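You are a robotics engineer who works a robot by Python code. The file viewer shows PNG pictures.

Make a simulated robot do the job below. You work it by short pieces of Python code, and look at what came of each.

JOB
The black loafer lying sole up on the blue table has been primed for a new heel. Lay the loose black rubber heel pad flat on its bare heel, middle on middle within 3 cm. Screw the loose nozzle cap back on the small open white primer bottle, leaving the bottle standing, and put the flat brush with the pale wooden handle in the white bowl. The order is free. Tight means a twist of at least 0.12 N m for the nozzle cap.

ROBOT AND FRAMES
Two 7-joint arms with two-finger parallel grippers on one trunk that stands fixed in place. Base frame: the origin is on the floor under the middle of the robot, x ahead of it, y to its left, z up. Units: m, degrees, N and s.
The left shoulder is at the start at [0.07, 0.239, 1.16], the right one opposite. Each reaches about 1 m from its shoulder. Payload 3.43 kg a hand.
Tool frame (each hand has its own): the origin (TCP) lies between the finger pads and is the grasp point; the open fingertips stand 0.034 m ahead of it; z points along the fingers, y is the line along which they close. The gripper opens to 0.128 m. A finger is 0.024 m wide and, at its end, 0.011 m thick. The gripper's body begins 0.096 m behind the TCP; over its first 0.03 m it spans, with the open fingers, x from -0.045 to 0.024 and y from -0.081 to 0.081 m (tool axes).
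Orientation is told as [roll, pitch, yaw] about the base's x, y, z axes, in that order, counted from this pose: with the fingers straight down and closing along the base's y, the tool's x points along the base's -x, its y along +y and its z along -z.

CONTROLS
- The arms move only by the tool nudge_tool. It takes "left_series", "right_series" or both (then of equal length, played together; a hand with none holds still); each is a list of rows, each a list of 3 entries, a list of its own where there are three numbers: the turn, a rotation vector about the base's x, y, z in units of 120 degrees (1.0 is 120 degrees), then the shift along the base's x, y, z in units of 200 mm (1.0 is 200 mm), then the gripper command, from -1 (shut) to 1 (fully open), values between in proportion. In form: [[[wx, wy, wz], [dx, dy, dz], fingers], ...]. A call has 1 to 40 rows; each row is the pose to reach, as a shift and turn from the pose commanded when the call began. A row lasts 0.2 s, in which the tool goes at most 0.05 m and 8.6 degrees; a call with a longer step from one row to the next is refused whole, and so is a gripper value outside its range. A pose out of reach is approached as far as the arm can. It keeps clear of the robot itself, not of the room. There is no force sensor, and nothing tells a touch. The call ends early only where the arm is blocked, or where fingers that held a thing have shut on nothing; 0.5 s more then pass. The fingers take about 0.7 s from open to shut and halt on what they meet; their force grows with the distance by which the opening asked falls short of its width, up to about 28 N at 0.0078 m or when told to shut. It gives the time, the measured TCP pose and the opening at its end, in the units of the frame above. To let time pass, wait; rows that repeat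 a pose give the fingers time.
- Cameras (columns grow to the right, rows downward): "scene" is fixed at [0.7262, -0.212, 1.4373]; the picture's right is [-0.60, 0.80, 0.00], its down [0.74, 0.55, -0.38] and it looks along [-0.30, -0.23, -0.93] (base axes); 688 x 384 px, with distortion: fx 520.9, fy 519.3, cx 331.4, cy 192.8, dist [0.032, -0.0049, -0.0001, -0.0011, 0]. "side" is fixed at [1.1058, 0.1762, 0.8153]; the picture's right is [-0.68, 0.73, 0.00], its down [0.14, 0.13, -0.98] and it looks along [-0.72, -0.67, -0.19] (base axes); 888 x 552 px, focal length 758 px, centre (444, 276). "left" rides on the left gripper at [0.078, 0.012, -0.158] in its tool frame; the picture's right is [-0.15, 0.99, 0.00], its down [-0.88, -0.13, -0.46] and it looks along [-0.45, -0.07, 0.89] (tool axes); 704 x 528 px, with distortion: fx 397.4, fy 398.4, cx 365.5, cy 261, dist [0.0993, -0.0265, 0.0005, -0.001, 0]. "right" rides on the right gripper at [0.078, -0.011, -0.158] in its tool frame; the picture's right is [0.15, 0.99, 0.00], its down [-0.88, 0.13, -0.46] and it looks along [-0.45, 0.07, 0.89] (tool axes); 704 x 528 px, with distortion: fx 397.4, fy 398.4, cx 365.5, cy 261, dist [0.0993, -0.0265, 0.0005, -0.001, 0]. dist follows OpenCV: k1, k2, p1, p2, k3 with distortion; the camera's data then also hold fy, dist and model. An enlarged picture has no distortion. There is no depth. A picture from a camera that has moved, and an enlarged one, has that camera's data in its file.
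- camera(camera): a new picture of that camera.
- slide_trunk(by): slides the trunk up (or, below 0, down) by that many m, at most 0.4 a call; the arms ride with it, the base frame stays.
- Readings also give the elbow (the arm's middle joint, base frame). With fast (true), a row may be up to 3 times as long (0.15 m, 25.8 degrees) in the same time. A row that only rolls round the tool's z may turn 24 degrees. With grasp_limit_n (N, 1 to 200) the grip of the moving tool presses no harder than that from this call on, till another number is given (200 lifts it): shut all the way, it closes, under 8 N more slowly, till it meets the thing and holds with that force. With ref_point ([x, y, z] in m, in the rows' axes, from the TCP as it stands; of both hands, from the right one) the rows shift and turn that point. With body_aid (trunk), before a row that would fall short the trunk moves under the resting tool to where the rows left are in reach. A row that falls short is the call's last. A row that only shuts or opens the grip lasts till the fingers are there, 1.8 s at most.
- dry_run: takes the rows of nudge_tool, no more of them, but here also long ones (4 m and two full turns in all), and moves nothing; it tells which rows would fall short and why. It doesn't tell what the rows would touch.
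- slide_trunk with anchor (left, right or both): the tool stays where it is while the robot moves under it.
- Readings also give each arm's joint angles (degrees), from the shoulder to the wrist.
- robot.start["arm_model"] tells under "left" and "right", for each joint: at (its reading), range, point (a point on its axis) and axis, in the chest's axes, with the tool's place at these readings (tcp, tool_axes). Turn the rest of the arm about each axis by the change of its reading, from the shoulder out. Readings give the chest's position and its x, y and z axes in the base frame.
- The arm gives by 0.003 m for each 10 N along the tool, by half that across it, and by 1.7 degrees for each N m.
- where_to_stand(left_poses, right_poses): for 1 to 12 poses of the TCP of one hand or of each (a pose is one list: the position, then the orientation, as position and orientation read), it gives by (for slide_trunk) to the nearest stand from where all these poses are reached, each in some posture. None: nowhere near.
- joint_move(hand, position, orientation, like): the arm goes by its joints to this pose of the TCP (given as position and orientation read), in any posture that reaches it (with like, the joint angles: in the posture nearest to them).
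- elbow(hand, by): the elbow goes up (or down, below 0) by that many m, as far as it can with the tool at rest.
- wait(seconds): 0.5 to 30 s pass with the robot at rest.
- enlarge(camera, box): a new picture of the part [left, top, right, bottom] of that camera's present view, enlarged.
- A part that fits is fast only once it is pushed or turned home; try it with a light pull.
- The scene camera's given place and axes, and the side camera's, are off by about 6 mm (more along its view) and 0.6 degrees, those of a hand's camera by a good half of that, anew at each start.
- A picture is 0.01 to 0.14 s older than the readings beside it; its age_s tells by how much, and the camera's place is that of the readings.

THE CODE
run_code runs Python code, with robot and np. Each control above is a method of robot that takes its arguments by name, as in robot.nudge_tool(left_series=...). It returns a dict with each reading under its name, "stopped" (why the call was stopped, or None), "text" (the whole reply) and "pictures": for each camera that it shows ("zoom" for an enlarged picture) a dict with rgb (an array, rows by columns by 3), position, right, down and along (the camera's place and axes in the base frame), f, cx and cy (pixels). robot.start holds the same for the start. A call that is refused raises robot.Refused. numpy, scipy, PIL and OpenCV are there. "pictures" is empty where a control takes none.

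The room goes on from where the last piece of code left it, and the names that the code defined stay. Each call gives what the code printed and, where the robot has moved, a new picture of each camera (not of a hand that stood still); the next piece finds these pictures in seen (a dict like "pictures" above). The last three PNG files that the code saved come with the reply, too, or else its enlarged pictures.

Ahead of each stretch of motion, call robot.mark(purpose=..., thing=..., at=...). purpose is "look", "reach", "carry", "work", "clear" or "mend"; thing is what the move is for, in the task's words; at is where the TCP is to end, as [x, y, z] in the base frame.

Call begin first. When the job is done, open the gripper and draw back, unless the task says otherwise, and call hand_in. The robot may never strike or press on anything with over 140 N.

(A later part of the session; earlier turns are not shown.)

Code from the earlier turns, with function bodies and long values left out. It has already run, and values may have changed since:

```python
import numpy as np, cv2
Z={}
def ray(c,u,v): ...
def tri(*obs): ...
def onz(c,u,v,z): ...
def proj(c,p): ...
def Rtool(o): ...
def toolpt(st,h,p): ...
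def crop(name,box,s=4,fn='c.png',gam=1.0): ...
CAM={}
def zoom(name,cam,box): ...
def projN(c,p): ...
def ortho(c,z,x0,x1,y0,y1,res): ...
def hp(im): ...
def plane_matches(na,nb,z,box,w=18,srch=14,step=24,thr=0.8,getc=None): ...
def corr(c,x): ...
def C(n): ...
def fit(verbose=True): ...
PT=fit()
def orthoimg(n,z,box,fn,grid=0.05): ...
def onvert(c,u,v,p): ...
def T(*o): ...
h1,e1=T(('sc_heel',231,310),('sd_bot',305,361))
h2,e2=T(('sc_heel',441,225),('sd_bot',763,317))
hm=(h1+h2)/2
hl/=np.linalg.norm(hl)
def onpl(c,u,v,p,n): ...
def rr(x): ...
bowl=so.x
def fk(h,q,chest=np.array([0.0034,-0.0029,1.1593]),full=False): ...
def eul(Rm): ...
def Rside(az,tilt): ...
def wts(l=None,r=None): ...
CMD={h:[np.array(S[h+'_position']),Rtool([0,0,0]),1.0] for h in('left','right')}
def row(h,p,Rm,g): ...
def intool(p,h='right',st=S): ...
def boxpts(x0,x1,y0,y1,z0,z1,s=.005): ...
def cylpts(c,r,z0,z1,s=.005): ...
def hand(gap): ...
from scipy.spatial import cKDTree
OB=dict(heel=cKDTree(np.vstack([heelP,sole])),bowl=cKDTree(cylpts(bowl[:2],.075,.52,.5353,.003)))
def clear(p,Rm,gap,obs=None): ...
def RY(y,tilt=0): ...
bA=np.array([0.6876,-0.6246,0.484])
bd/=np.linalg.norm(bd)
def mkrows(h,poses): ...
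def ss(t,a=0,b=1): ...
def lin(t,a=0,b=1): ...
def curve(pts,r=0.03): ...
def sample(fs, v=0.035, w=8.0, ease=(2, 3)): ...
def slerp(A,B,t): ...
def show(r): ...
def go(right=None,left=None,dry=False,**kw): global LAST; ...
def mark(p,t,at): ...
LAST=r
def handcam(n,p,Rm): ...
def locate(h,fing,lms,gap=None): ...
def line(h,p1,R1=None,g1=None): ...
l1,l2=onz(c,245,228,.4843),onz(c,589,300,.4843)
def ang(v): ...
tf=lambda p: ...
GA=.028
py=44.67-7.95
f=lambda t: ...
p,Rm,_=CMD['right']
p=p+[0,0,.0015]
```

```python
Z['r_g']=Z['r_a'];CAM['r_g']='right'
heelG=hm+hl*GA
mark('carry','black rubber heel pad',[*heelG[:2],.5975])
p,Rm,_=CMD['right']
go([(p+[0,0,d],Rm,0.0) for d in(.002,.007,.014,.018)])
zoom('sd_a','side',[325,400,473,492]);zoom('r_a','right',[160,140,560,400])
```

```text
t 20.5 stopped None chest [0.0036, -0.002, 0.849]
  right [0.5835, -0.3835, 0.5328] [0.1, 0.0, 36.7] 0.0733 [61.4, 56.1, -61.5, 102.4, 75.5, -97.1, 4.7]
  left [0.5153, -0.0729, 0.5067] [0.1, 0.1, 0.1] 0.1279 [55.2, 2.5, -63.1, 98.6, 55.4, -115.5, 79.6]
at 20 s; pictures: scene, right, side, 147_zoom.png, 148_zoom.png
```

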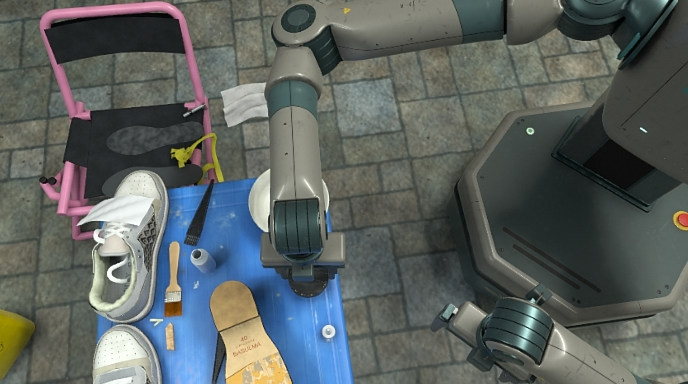

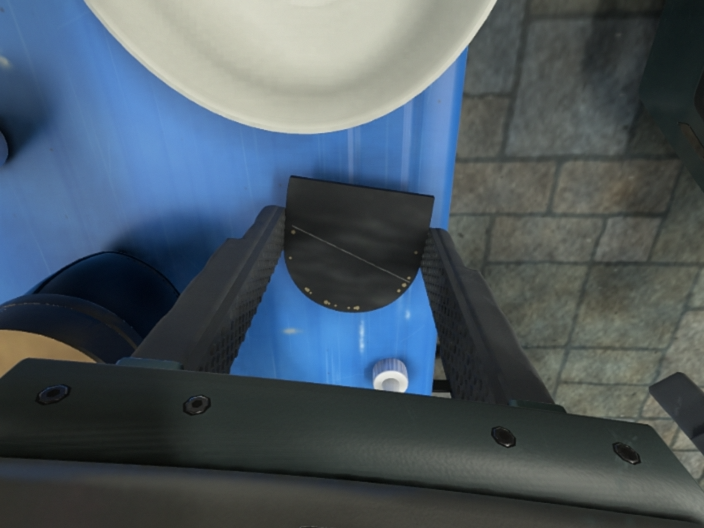

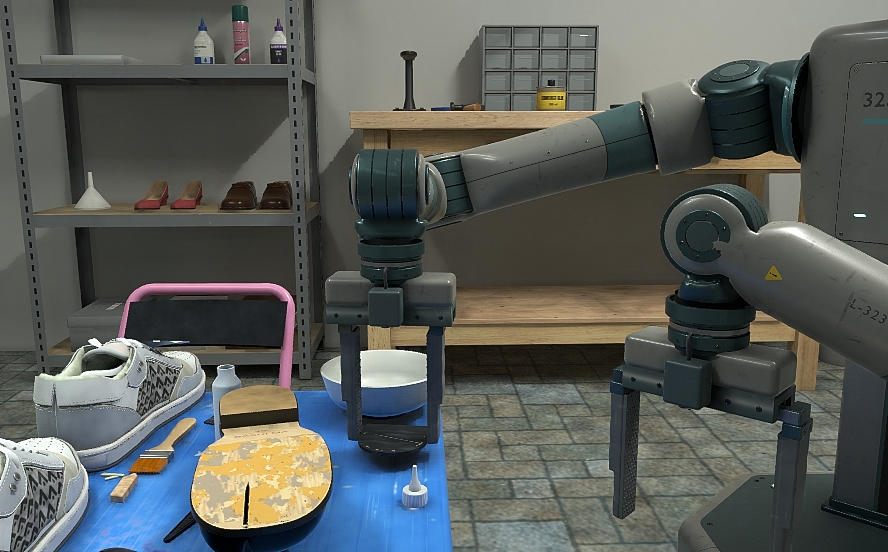

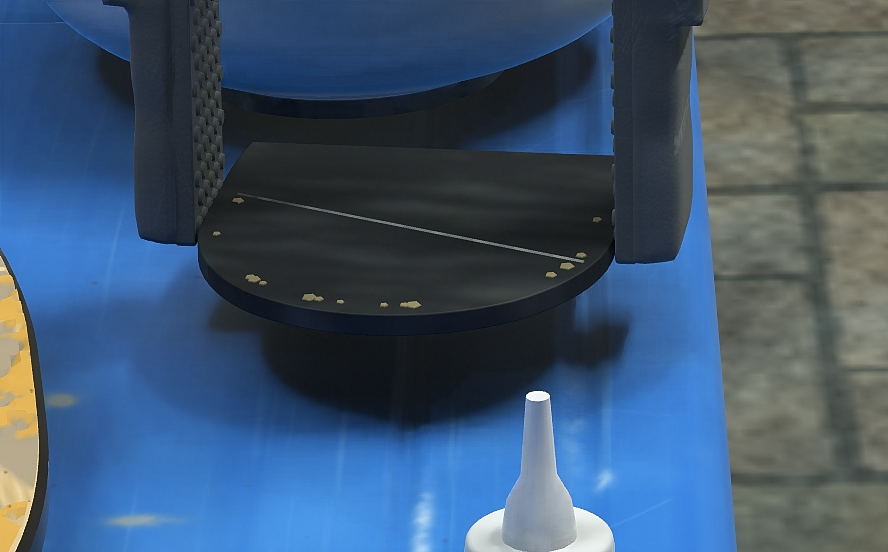

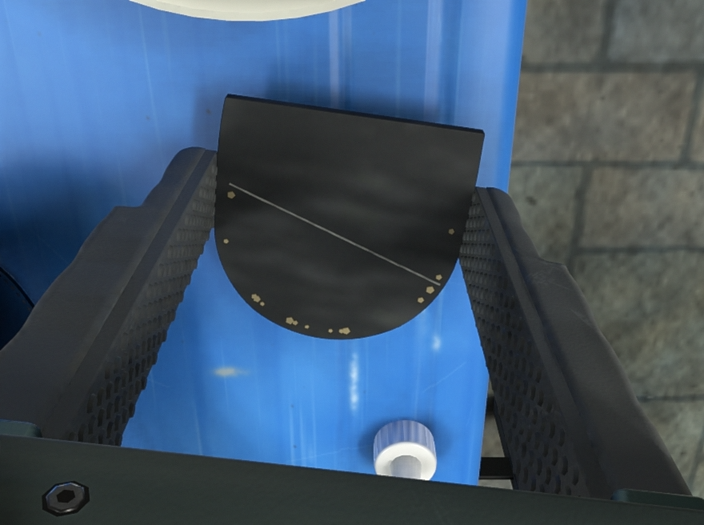

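```python
p0=CMD['right'][0]
cv_=curve([p0,[p0[0]+.02,p0[1],.626],[heelG[0]-.008,heelG[1]+.004,.626],[*heelG[:2],.606]],[.055,.018])
f=lambda t:(cv_(t),RY(py+(-120.8-py)*lin(t,0,.98),-0.9*t),0.0)
pa,=sample([f],v=.025,w=7.5,ease=(3,3))
print([clear(p,Rm,.074)['heel'][0] for p,Rm,g in pa[::2]])
assert go(pa,dry=True)
go(pa)
zoom('sd_a','side',[185,345,333,437]);zoom('r_a','right',[160,140,560,400])
```

```text
[52, 54, 62, 70, 72, 60, 40, 26, 26, 27, 25, 14, 6]
25 rows: every row is in reach
t 26.0 stopped None chest [0.0044, -0.0012, 0.8472]
  right [0.7146, -0.4358, 0.6046] [0.0, -0.9, -120.8] 0.0733 [75.4, 43.9, -61.6, 68.6, 72.6, -103.1, 140.6]
  left [0.5153, -0.0729, 0.5067] [0.1, 0.1, 0.1] 0.1279 [55.3, 2.5, -63.1, 98.7, 55.5, -115.6, 79.7]
at 26 s; pictures: scene, right, side, 152_zoom.png, 153_zoom.png
```

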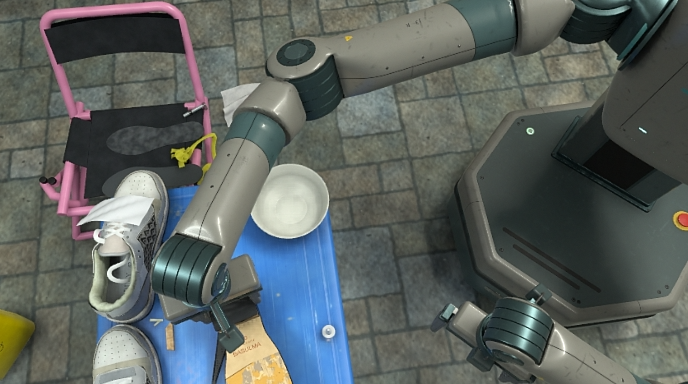

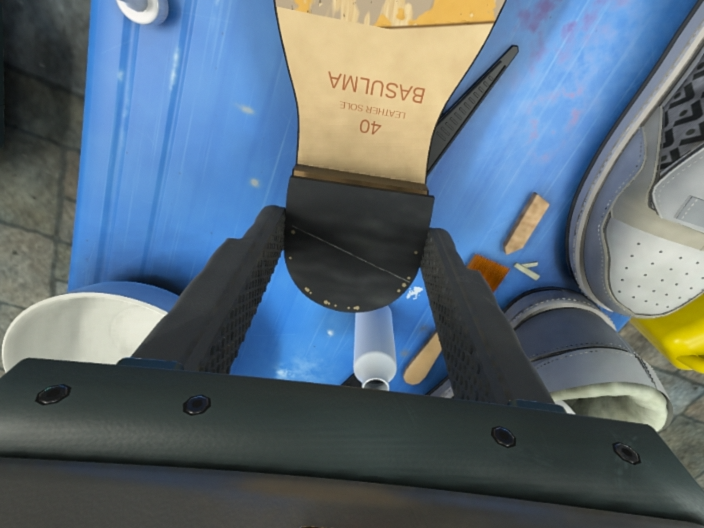

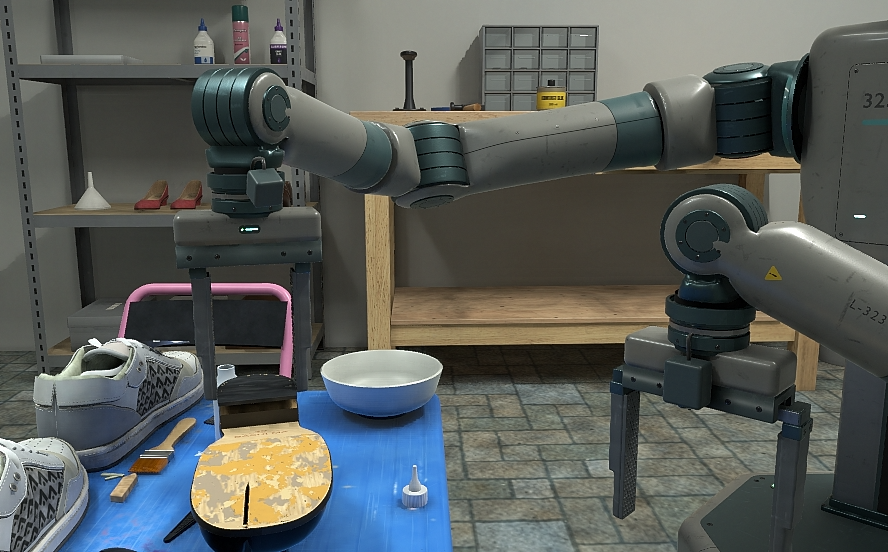

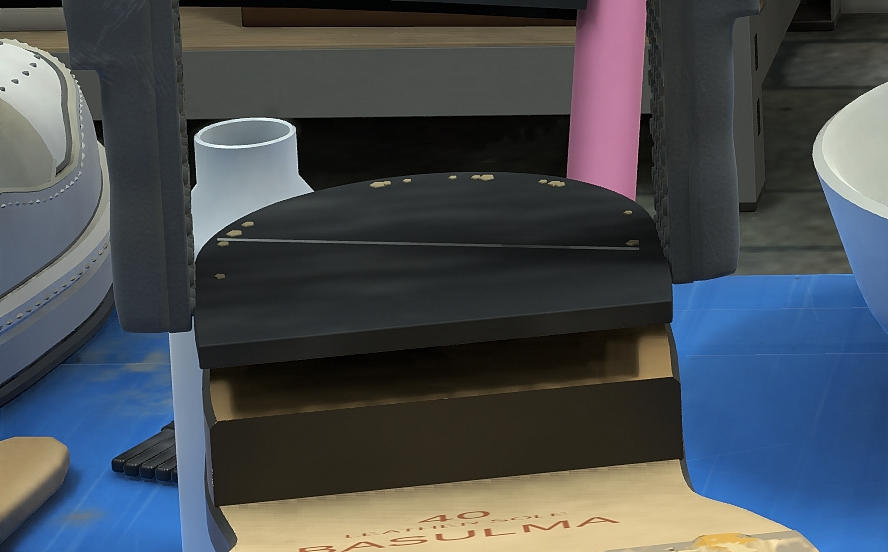

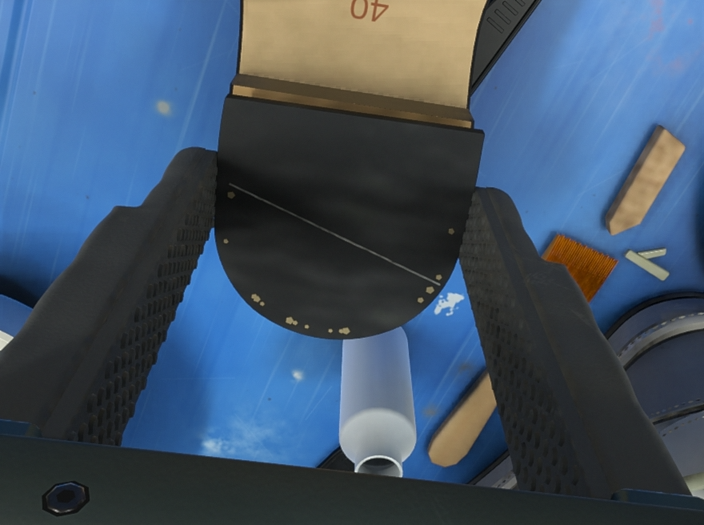

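```python
pv,Rv=locate('right',[('sd_a',1,1,191,330)],[('r_a',PT['spot2'],164,107),('r_a',PT['spot3'],298,375),('r_a',PT['bot_mouth'],379,469),('r_a',h2,231,84),('r_a',h1,472,121)])
cc=handcam('r_a',pv,Rv)
a1,e1=tri((C('sd_a'),199,347),(cc,484,133));a2,e2=tri((C('sd_a'),672,300),(cc,225,98));print(a1,e1,a2,e2)
d=hm+[0,0,.0042]-(a1+a2)/2;print('to go',d)
assert np.linalg.norm(d[:2])<.004 and -.012<d[2]<-.005
p,Rm,_=CMD['right'];p1=p+d
go([(p+d*t,Rm,0.0) for t in(.45,.85,1)])
mark('clear','black rubber heel pad',p1+[0,0,.04])
go([(p1,Rm,.088)])
zoom('sd_a','side',[185,345,333,437])
```

```text
located [ 0.716  -0.4345  0.606 ] [  -0.0476   -0.7135 -120.7501] minus cmd [ 0.0009 -0.0005 -0.    ] res [-0.3 -0.5 -0.5 -0.2  0.3 -1.6  0.   2.7  1.   0.6 -0.4 -0.9]
[ 0.7613 -0.4283  0.5746] [0.1, 0.1] [ 0.6993 -0.3921  0.5746] [0.2, 0.2]
to go [-0.0008  0.0003 -0.0084]
t 27.0 stopped None chest [0.0044, -0.0012, 0.8472]
  right [0.7138, -0.4349, 0.5973] [0.1, -0.9, -120.7] 0.0733 [74.6, 44.0, -61.6, 68.9, 72.3, -102.4, 140.7]
  left [0.5153, -0.0729, 0.5067] [0.1, 0.2, 0.1] 0.1279 [55.3, 2.5, -63.1, 98.7, 55.5, -115.6, 79.7]
t 27.6 stopped None chest [0.0044, -0.0012, 0.8472]
  right [0.7149, -0.4337, 0.5969] [0.0, -0.6, -120.5] 0.0881 [74.6, 43.9, -61.6, 68.7, 72.3, -102.3, 140.6]
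  left [0.5153, -0.0729, 0.5067] [0.1, 0.1, 0.1] 0.1279 [55.3, 2.5, -63.1, 98.7, 55.5, -115.6, 79.7]
at 28 s; pictures: scene, right, side, 157_zoom.png
```

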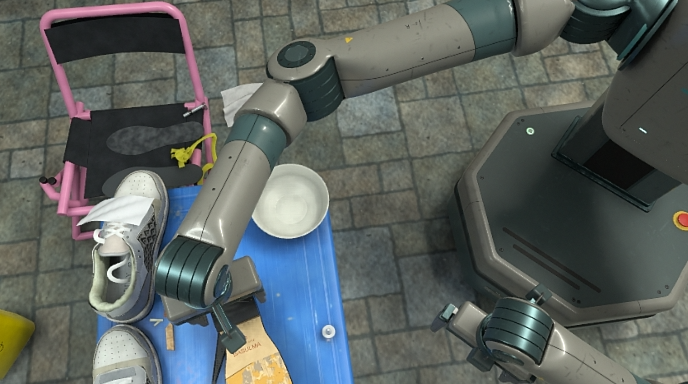

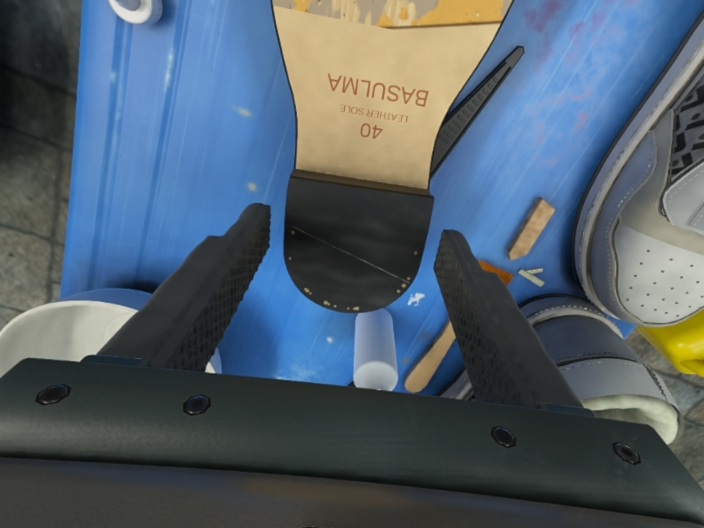

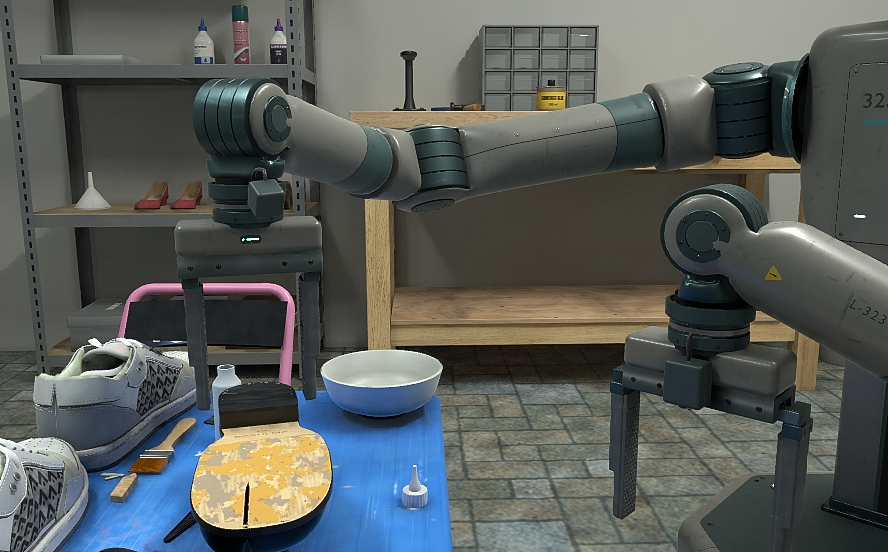

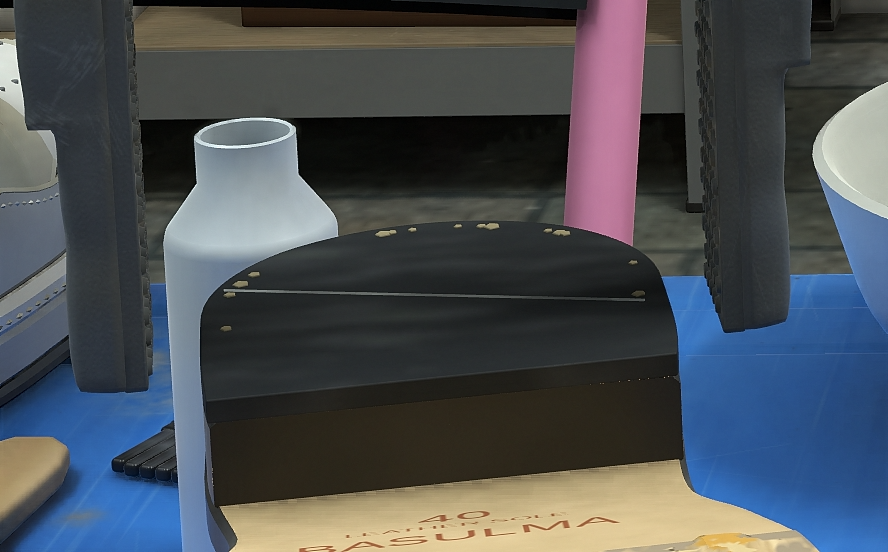

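```python
OB['bottle']=cKDTree(np.vstack([cylpts(PT['bot_mouth'][:2],.0155,.48,.548,.003),cylpts(PT['bot_mouth'][:2],.009,.555,.566,.003)]))
p0=CMD['right'][0];brG=bA+bd*.066;p1=np.array([*brG[:2],.5158])
cv_=curve([p0,[p0[0],p0[1],.632],[*brG[:2],.632],p1],[.025,.025])
f=lambda t:(cv_(t),RY(-120.8+163.15*lin(t,.045,.68),-0.9*(1-lin(t,0,.5))),.088+(.032-.088)*lin(t,.1,.45))
pa,=sample([f],v=.028,w=8.4,ease=(1,3))
print([(c_['heel'][0],c_['bottle'][0]) for c_ in [clear(p,Rm,g) for p,Rm,g in pa[::2]]])
assert go(pa,dry=True)
mark('reach','flat brush with the pale wooden handle',p1)
go(pa,grasp_limit_n=200)
zoom('sd_a','side',[95,395,243,487]);zoom('r_a','right',[160,110,560,400])
```

```text
[(12, 88), (26, 98), (32, 72), (32, 48), (32, 36), (32, 34), (37, 35), (48, 42), (64, 40), (73, 33), (74, 27), (68, 19), (62, 13)]
26 rows: every row is in reach
t 34.4 stopped None chest [0.0044, -0.002, 0.8494]
  right [0.7349, -0.5814, 0.516] [0.1, 0.1, 42.5] 0.0321 [76.8, 41.3, -71.8, 34.1, 76.6, -86.9, -51.0]
  left [0.5153, -0.073, 0.5068] [0.1, 0.1, 0.1] 0.1279 [55.2, 2.5, -63.2, 98.7, 55.4, -115.5, 79.6]
at 34 s; pictures: scene, right, side, 161_zoom.png, 162_zoom.png
```

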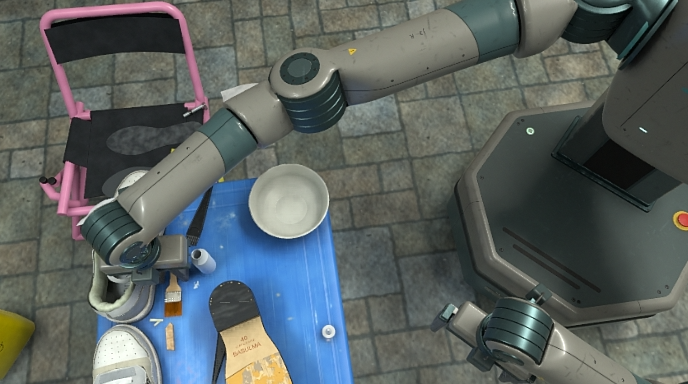

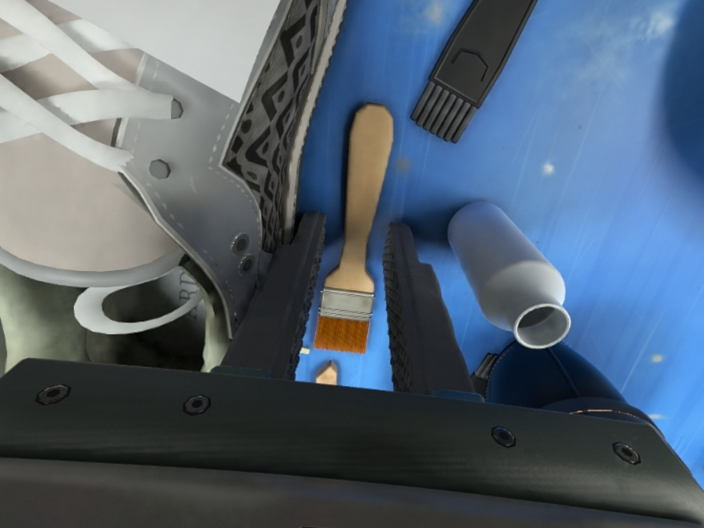

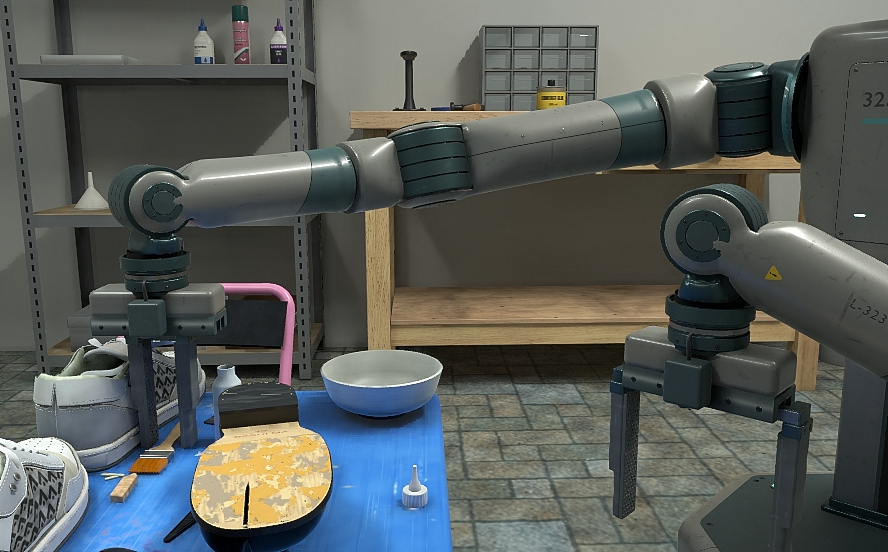

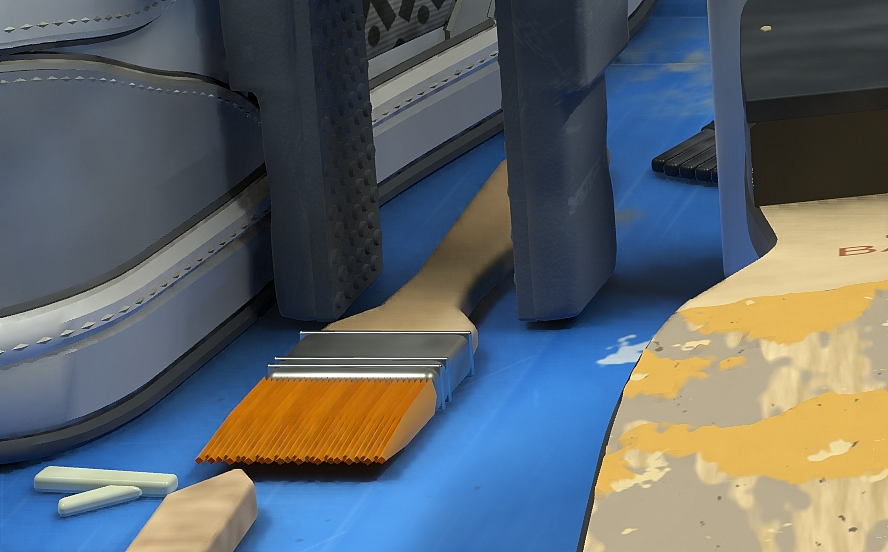

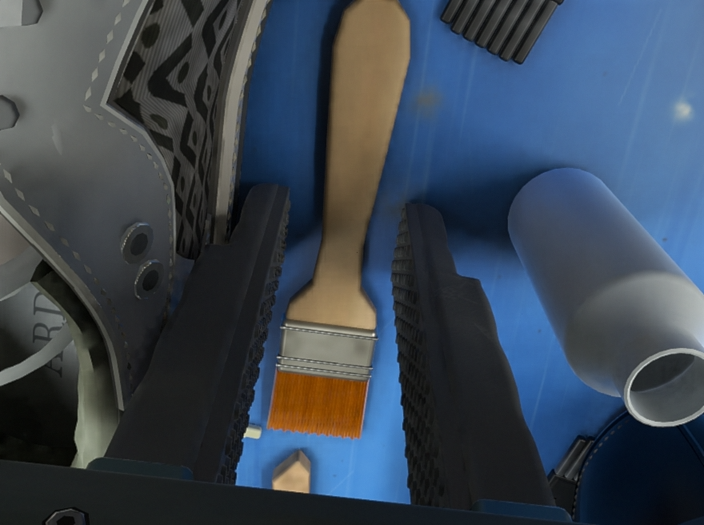

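```python
p,Rm,_=CMD['right']
go([(p,Rm,0.0)],grasp_limit_n=14)
zoom('r_g','right',[160,90,560,390])
brP,brR=p.copy(),Rm.copy()
assert .011<LAST['right_finger_gap']<.018
mark('carry','flat brush with the pale wooden handle',[.5,-.5,.55])
go([(p+[0,0,d],Rm,0.0) for d in(.004,.014,.028,.036)])
zoom('r_a','right',[160,90,560,390]);zoom('sd_a','side',[95,375,243,467])
```

```text
t 35.9 stopped None chest [0.0045, -0.002, 0.8494]
  right [0.7354, -0.5816, 0.5156] [0.4, 0.1, 42.4] 0.0135 [77.0, 40.8, -71.8, 32.8, 76.7, -87.0, -51.7]
  left [0.5154, -0.0729, 0.5066] [0.1, 0.2, 0.1] 0.1279 [55.2, 2.5, -63.2, 98.7, 55.4, -115.5, 79.6]
t 37.5 stopped None chest [0.0045, -0.002, 0.8494]
  right [0.7353, -0.5819, 0.5512] [0.4, 0.1, 42.4] 0.0135 [79.4, 42.2, -71.2, 35.7, 76.1, -90.5, -50.3]
  left [0.5153, -0.0729, 0.5067] [0.1, 0.2, 0.1] 0.1279 [55.2, 2.6, -63.2, 98.7, 55.4, -115.5, 79.6]
at 37 s; pictures: scene, right, side, 165_zoom.png, 167_zoom.png, 168_zoom.png
```

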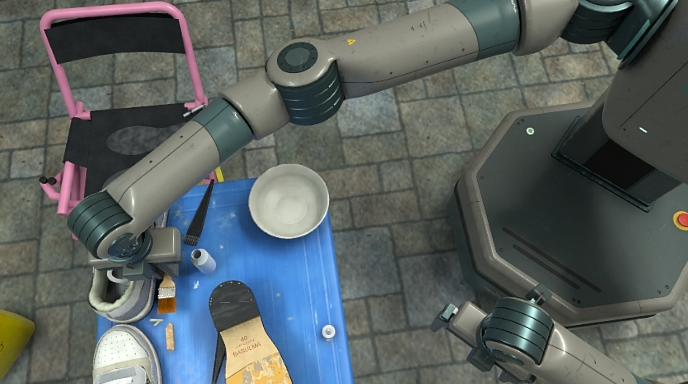

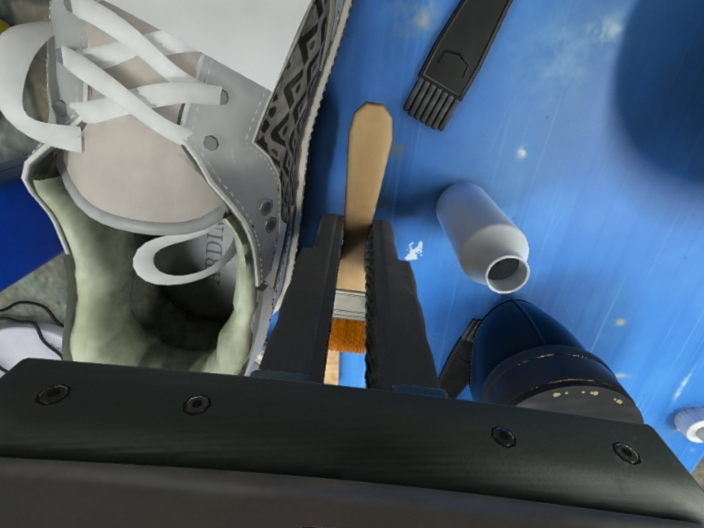

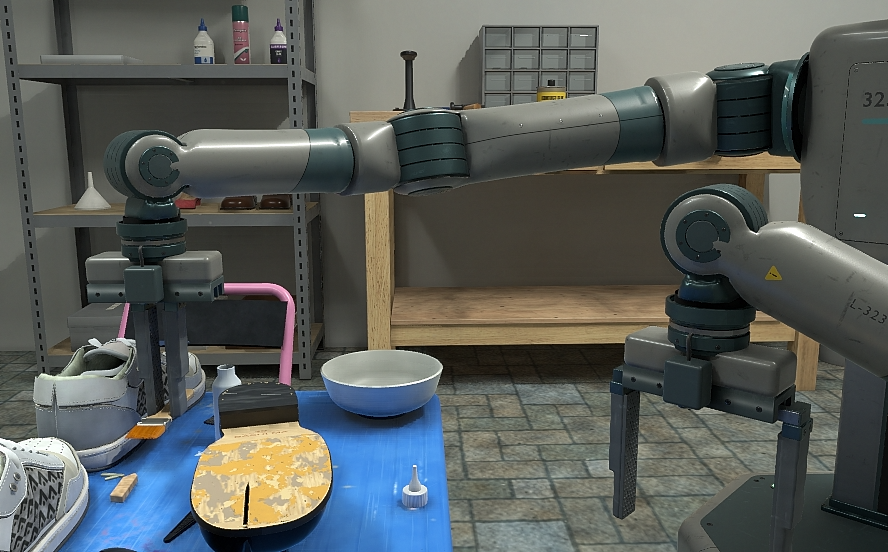

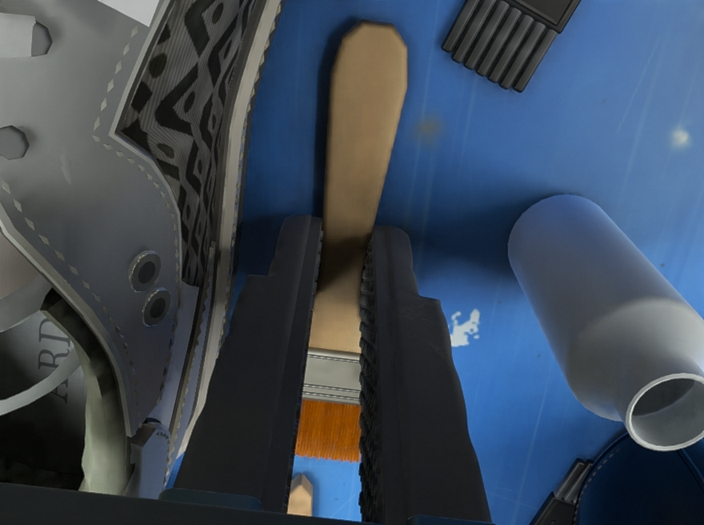

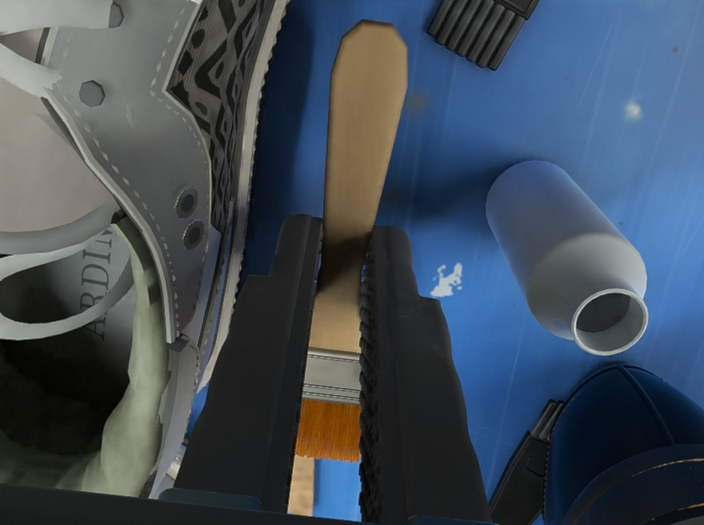

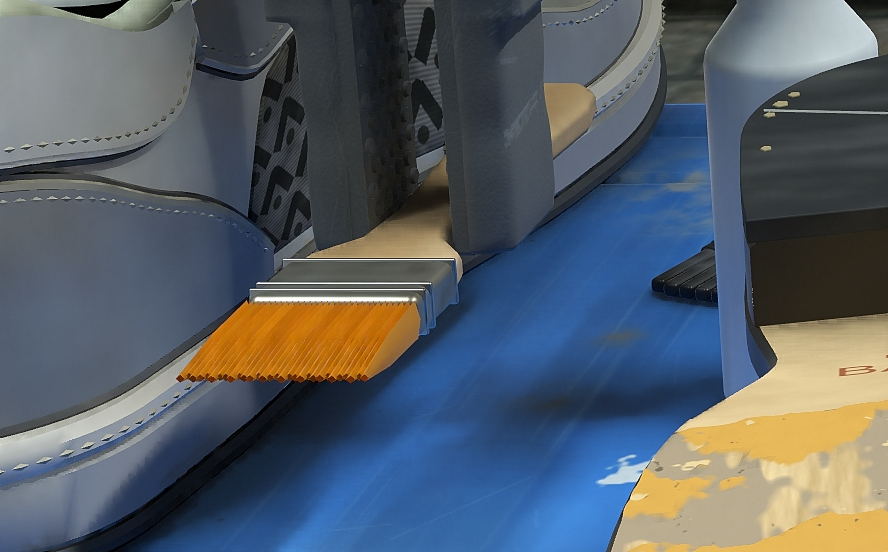

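```python
c=C('sd_bowl');sil=[(65,195),(75,228),(85,255),(95,288),(105,315),(118,338),(135,360),(158,382),(185,402),(220,421),(260,436),(305,447),(350,455),(420,460)]
for z in np.arange(.484,.536,.005): print(round(z,3),round(min(np.linalg.norm(onz(c,*uv,z)[:2]-bowl[:2]) for uv in sil),4),end=' | ')
by=95.;bt=19.;e=np.array([np.cos(np.radians(by)),np.sin(np.radians(by)),0])
Rb=RY(by,bt);tip=np.array([*bowl[:2],.4955])+e*.046
pB=tip-Rb@np.array([-.0745,0,.0358]);print('\nTCP',pB)
for s_ in(-.066,-.052,0):
    q=pB+Rb@np.array([-s_,0,.0358]);print(s_,(q[:2]-bowl[:2])@e[:2],q[2])
p0=CMD['right'][0];p1=pB+[0,0,.012]
cv_=curve([p0,[p0[0],p0[1],.635],[p1[0]+.01,p1[1],.625],p1],[.045,.05])
f=lambda t:(cv_(t),RY(42.35+(by-42.35)*lin(t,.18,.85),bt*lin(t,.5,.92)),0.0)
pa,=sample([f],v=.032,w=7.5,ease=(2,3))
BR=boxpts(-.0745,.066,-.016,.016,.028,.036)
print([round(OB['bottle'].query(BR@Rm.T+p)[0].min()*1000) for p,Rm,g in pa])
go(pa+[(pB,Rb,0.)],dry=True)
```

```text
0.484 0.0338 | 0.489 0.0457 | 0.494 0.0553 | 0.499 0.061 | 0.504 0.0652 | 0.509 0.0678 | 0.514 0.0694 | 0.519 0.0711 | 0.524 0.0723 | 0.529 0.0737 | 0.534 0.0748 | 
TCP [ 0.5038 -0.5017  0.5536]
-0.066 -0.08684535987170394 0.5412423257012304
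-0.052 -0.0736080998133136 0.5366843715388303
0 -0.024441133882149055 0.5197548275070581
[31, 31, 35, 32, 30, 29, 45, 70, 96, 119, 135, 141, 144, 145]
15 rows: every row is in reach
at 37 s; pictures: scene, side
```

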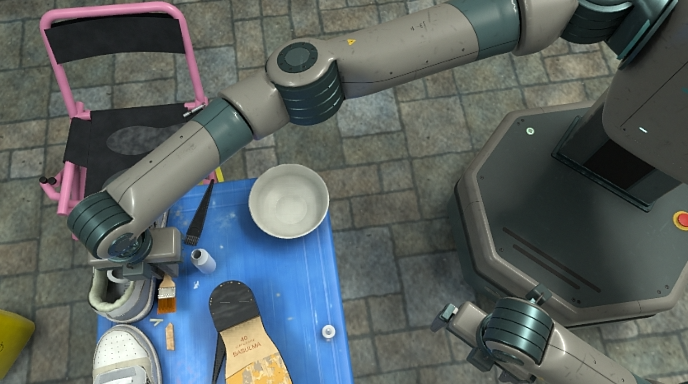

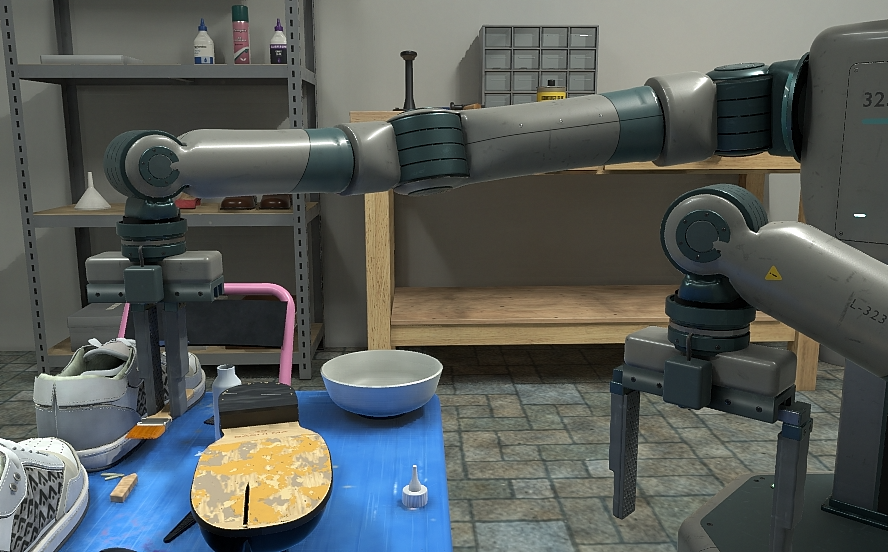

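```python
mark('carry','flat brush with the pale wooden handle',pB)
go(pa)
zoom('r_a','right',[160,60,560,390]);zoom('sd_a','side',[310,330,458,422])
```

```text
t 41.2 stopped None chest [0.0035, -0.001, 0.8488]
  right [0.503, -0.5042, 0.565] [0.2, 18.9, 95.2] 0.0135 [72.8, 71.6, -78.4, 116.1, 68.1, -100.1, -52.0]
  left [0.5153, -0.0729, 0.5067] [0.1, 0.1, 0.1] 0.1279 [55.2, 2.6, -63.1, 98.6, 55.4, -115.5, 79.5]
at 41 s; pictures: scene, right, side, 173_zoom.png, 174_zoom.png
```

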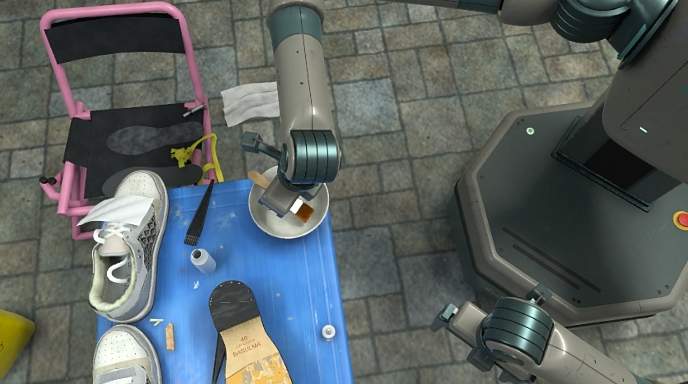

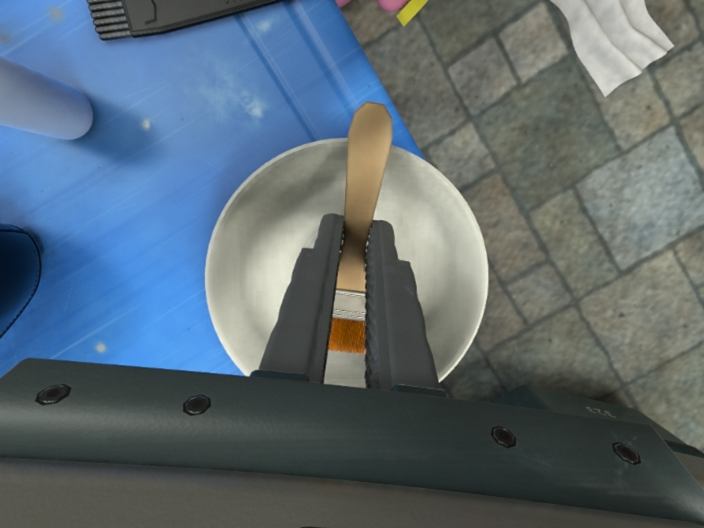

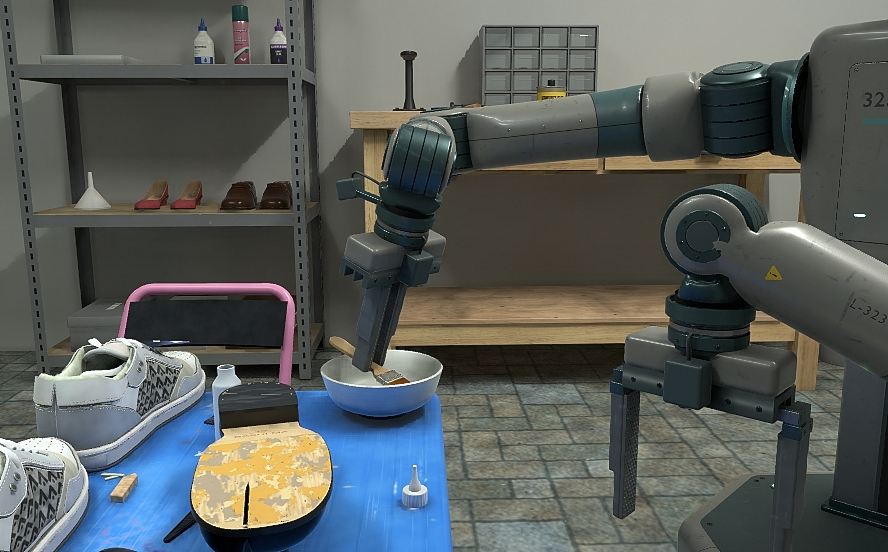

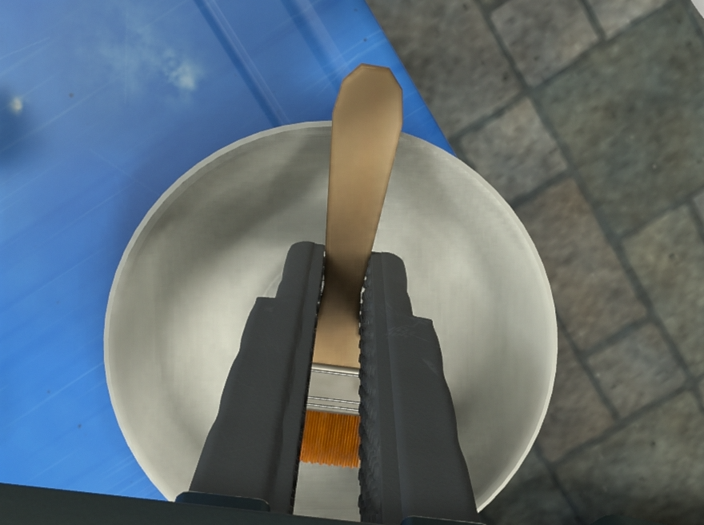

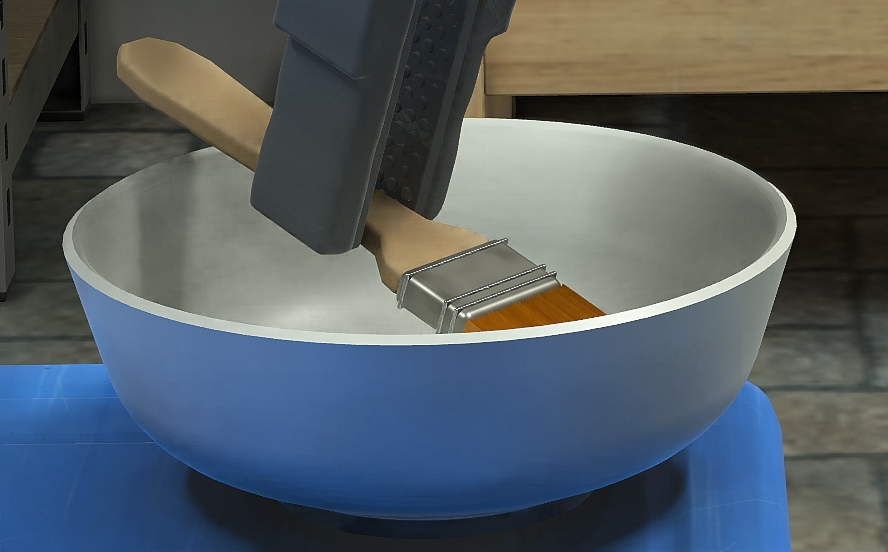

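```python
p,Rm,_=CMD['right'];p1=pB+e*.001+[0,0,-.0003];d=p1-p
go([(p+d*t,Rm,0.0) for t in(.45,.85,1)])
mark('clear','flat brush with the pale wooden handle',p1+[0,0,.06])
go([(p1,Rm,.036)])
zoom('r_a','right',[160,60,560,390]);zoom('sd_a','side',[310,330,458,422])
```

```text
t 42.2 stopped None chest [0.0034, -0.0009, 0.8488]
  right [0.5033, -0.5012, 0.5536] [0.2, 19.0, 95.0] 0.0135 [71.7, 71.2, -78.8, 115.8, 67.1, -99.0, -51.6]
  left [0.5153, -0.0728, 0.5068] [0.1, 0.1, 0.1] 0.1279 [55.2, 2.6, -63.1, 98.6, 55.4, -115.5, 79.5]
t 42.8 stopped None chest [0.0035, -0.0009, 0.8488]
  right [0.5032, -0.5006, 0.5509] [0.2, 19.0, 95.1] 0.0362 [71.6, 71.2, -78.9, 115.8, 67.0, -99.0, -51.5]
  left [0.5153, -0.0729, 0.5067] [0.1, 0.2, 0.1] 0.1279 [55.2, 2.5, -63.1, 98.6, 55.4, -115.5, 79.5]
at 43 s; pictures: scene, right, side, 178_zoom.png, 179_zoom.png
```

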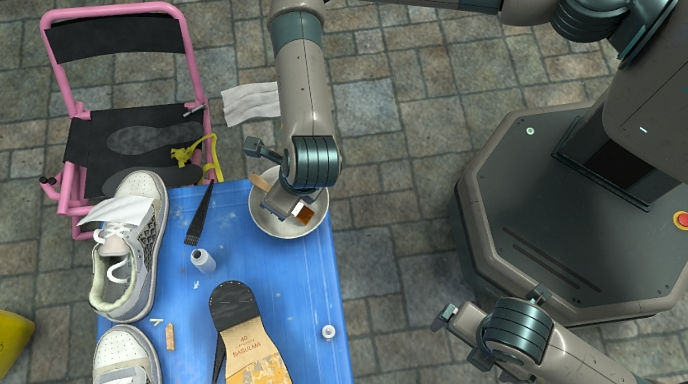

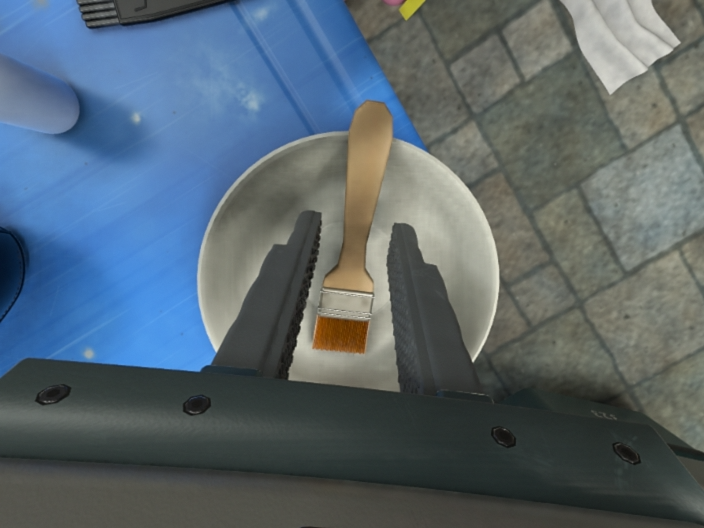

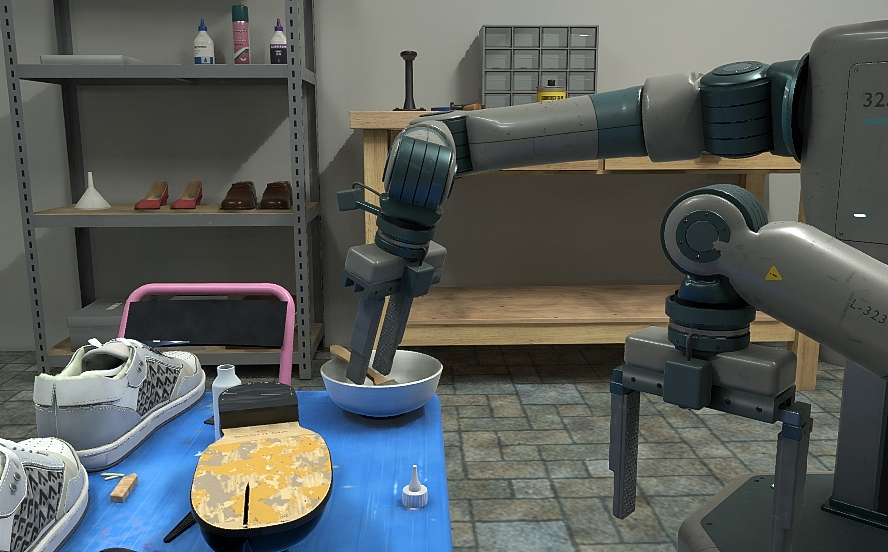

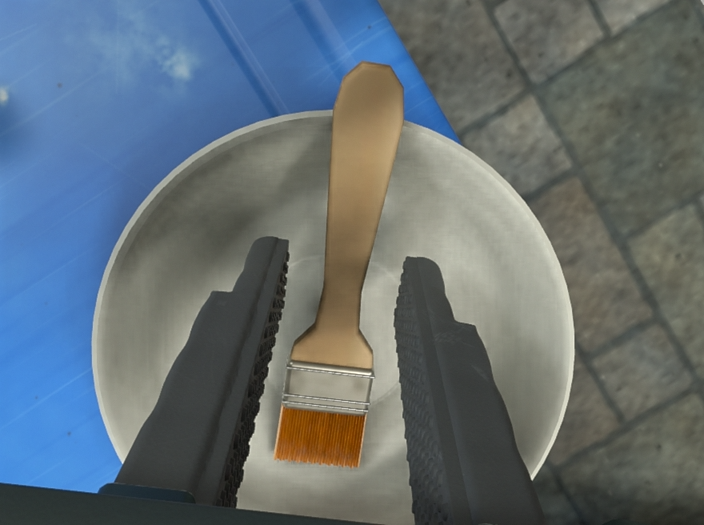

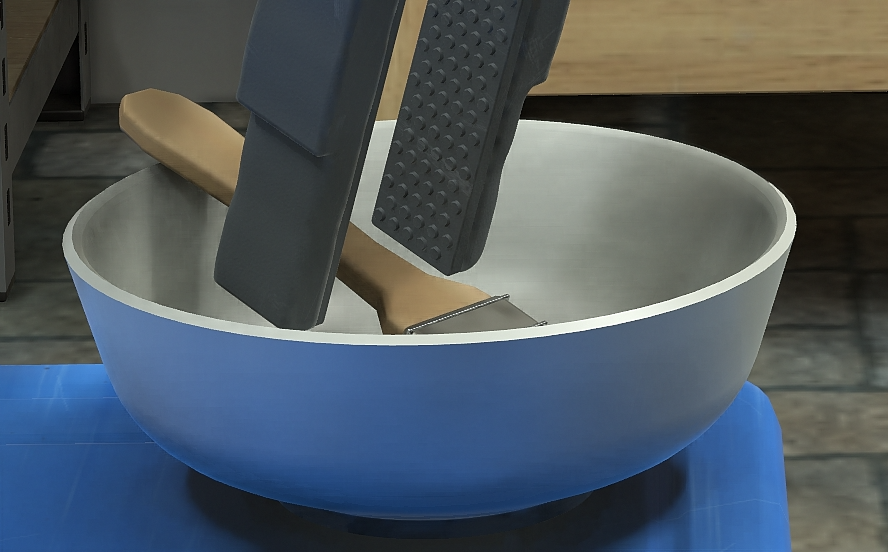

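```python
BH=np.array([.6843,-.5436,.48]);SP=np.array([.588,-.376,.48])
p0,R_,_=CMD['right'];p1=np.array([*BH[:2],.556])
cv_=curve([p0,p0+[0.002,.012,.075],[*BH[:2],.63],p1],[.04,.028])
f=lambda t:(cv_(t),RY(by+(150-by)*lin(t,.13,.8),bt*(1-lin(t,.1,.65))),.036+(.054-.036)*lin(t,.2,.55))
pa,=sample([f],v=.034,w=8.2,ease=(1,3))
print([(c_['bowl'][0],c_['heel'][0],c_['bottle'][0]) for c_ in [clear(p,Rm,g) for p,Rm,g in pa]])
assert go(pa,dry=True)
mark('reach','small open white primer bottle',p1)
go(pa)
zoom('r_a','right',[200,140,520,390]);zoom('sd_a','side',[155,345,303,437])
```

```text
[(32, 137, 136), (48, 142, 137), (59, 133, 130), (58, 112, 108), (59, 90, 84), (59, 71, 63), (63, 55, 47), (78, 46, 35), (100, 39, 31), (103, 27, 18), (98, 27, 12), (98, 22, 12), (98, 20, 12)]
13 rows: every row is in reach
t 45.9 stopped None chest [0.0029, -0.0006, 0.8473]
  right [0.6827, -0.5457, 0.5552] [0.0, -0.1, 150.4] 0.0542 [77.3, 53.8, -75.0, 64.3, 81.1, -90.9, -140.9]
  left [0.5153, -0.0728, 0.5067] [0.1, 0.1, 0.1] 0.1279 [55.3, 2.5, -63.1, 98.7, 55.5, -115.6, 79.6]
at 46 s; pictures: scene, right, side, 183_zoom.png, 184_zoom.png
```

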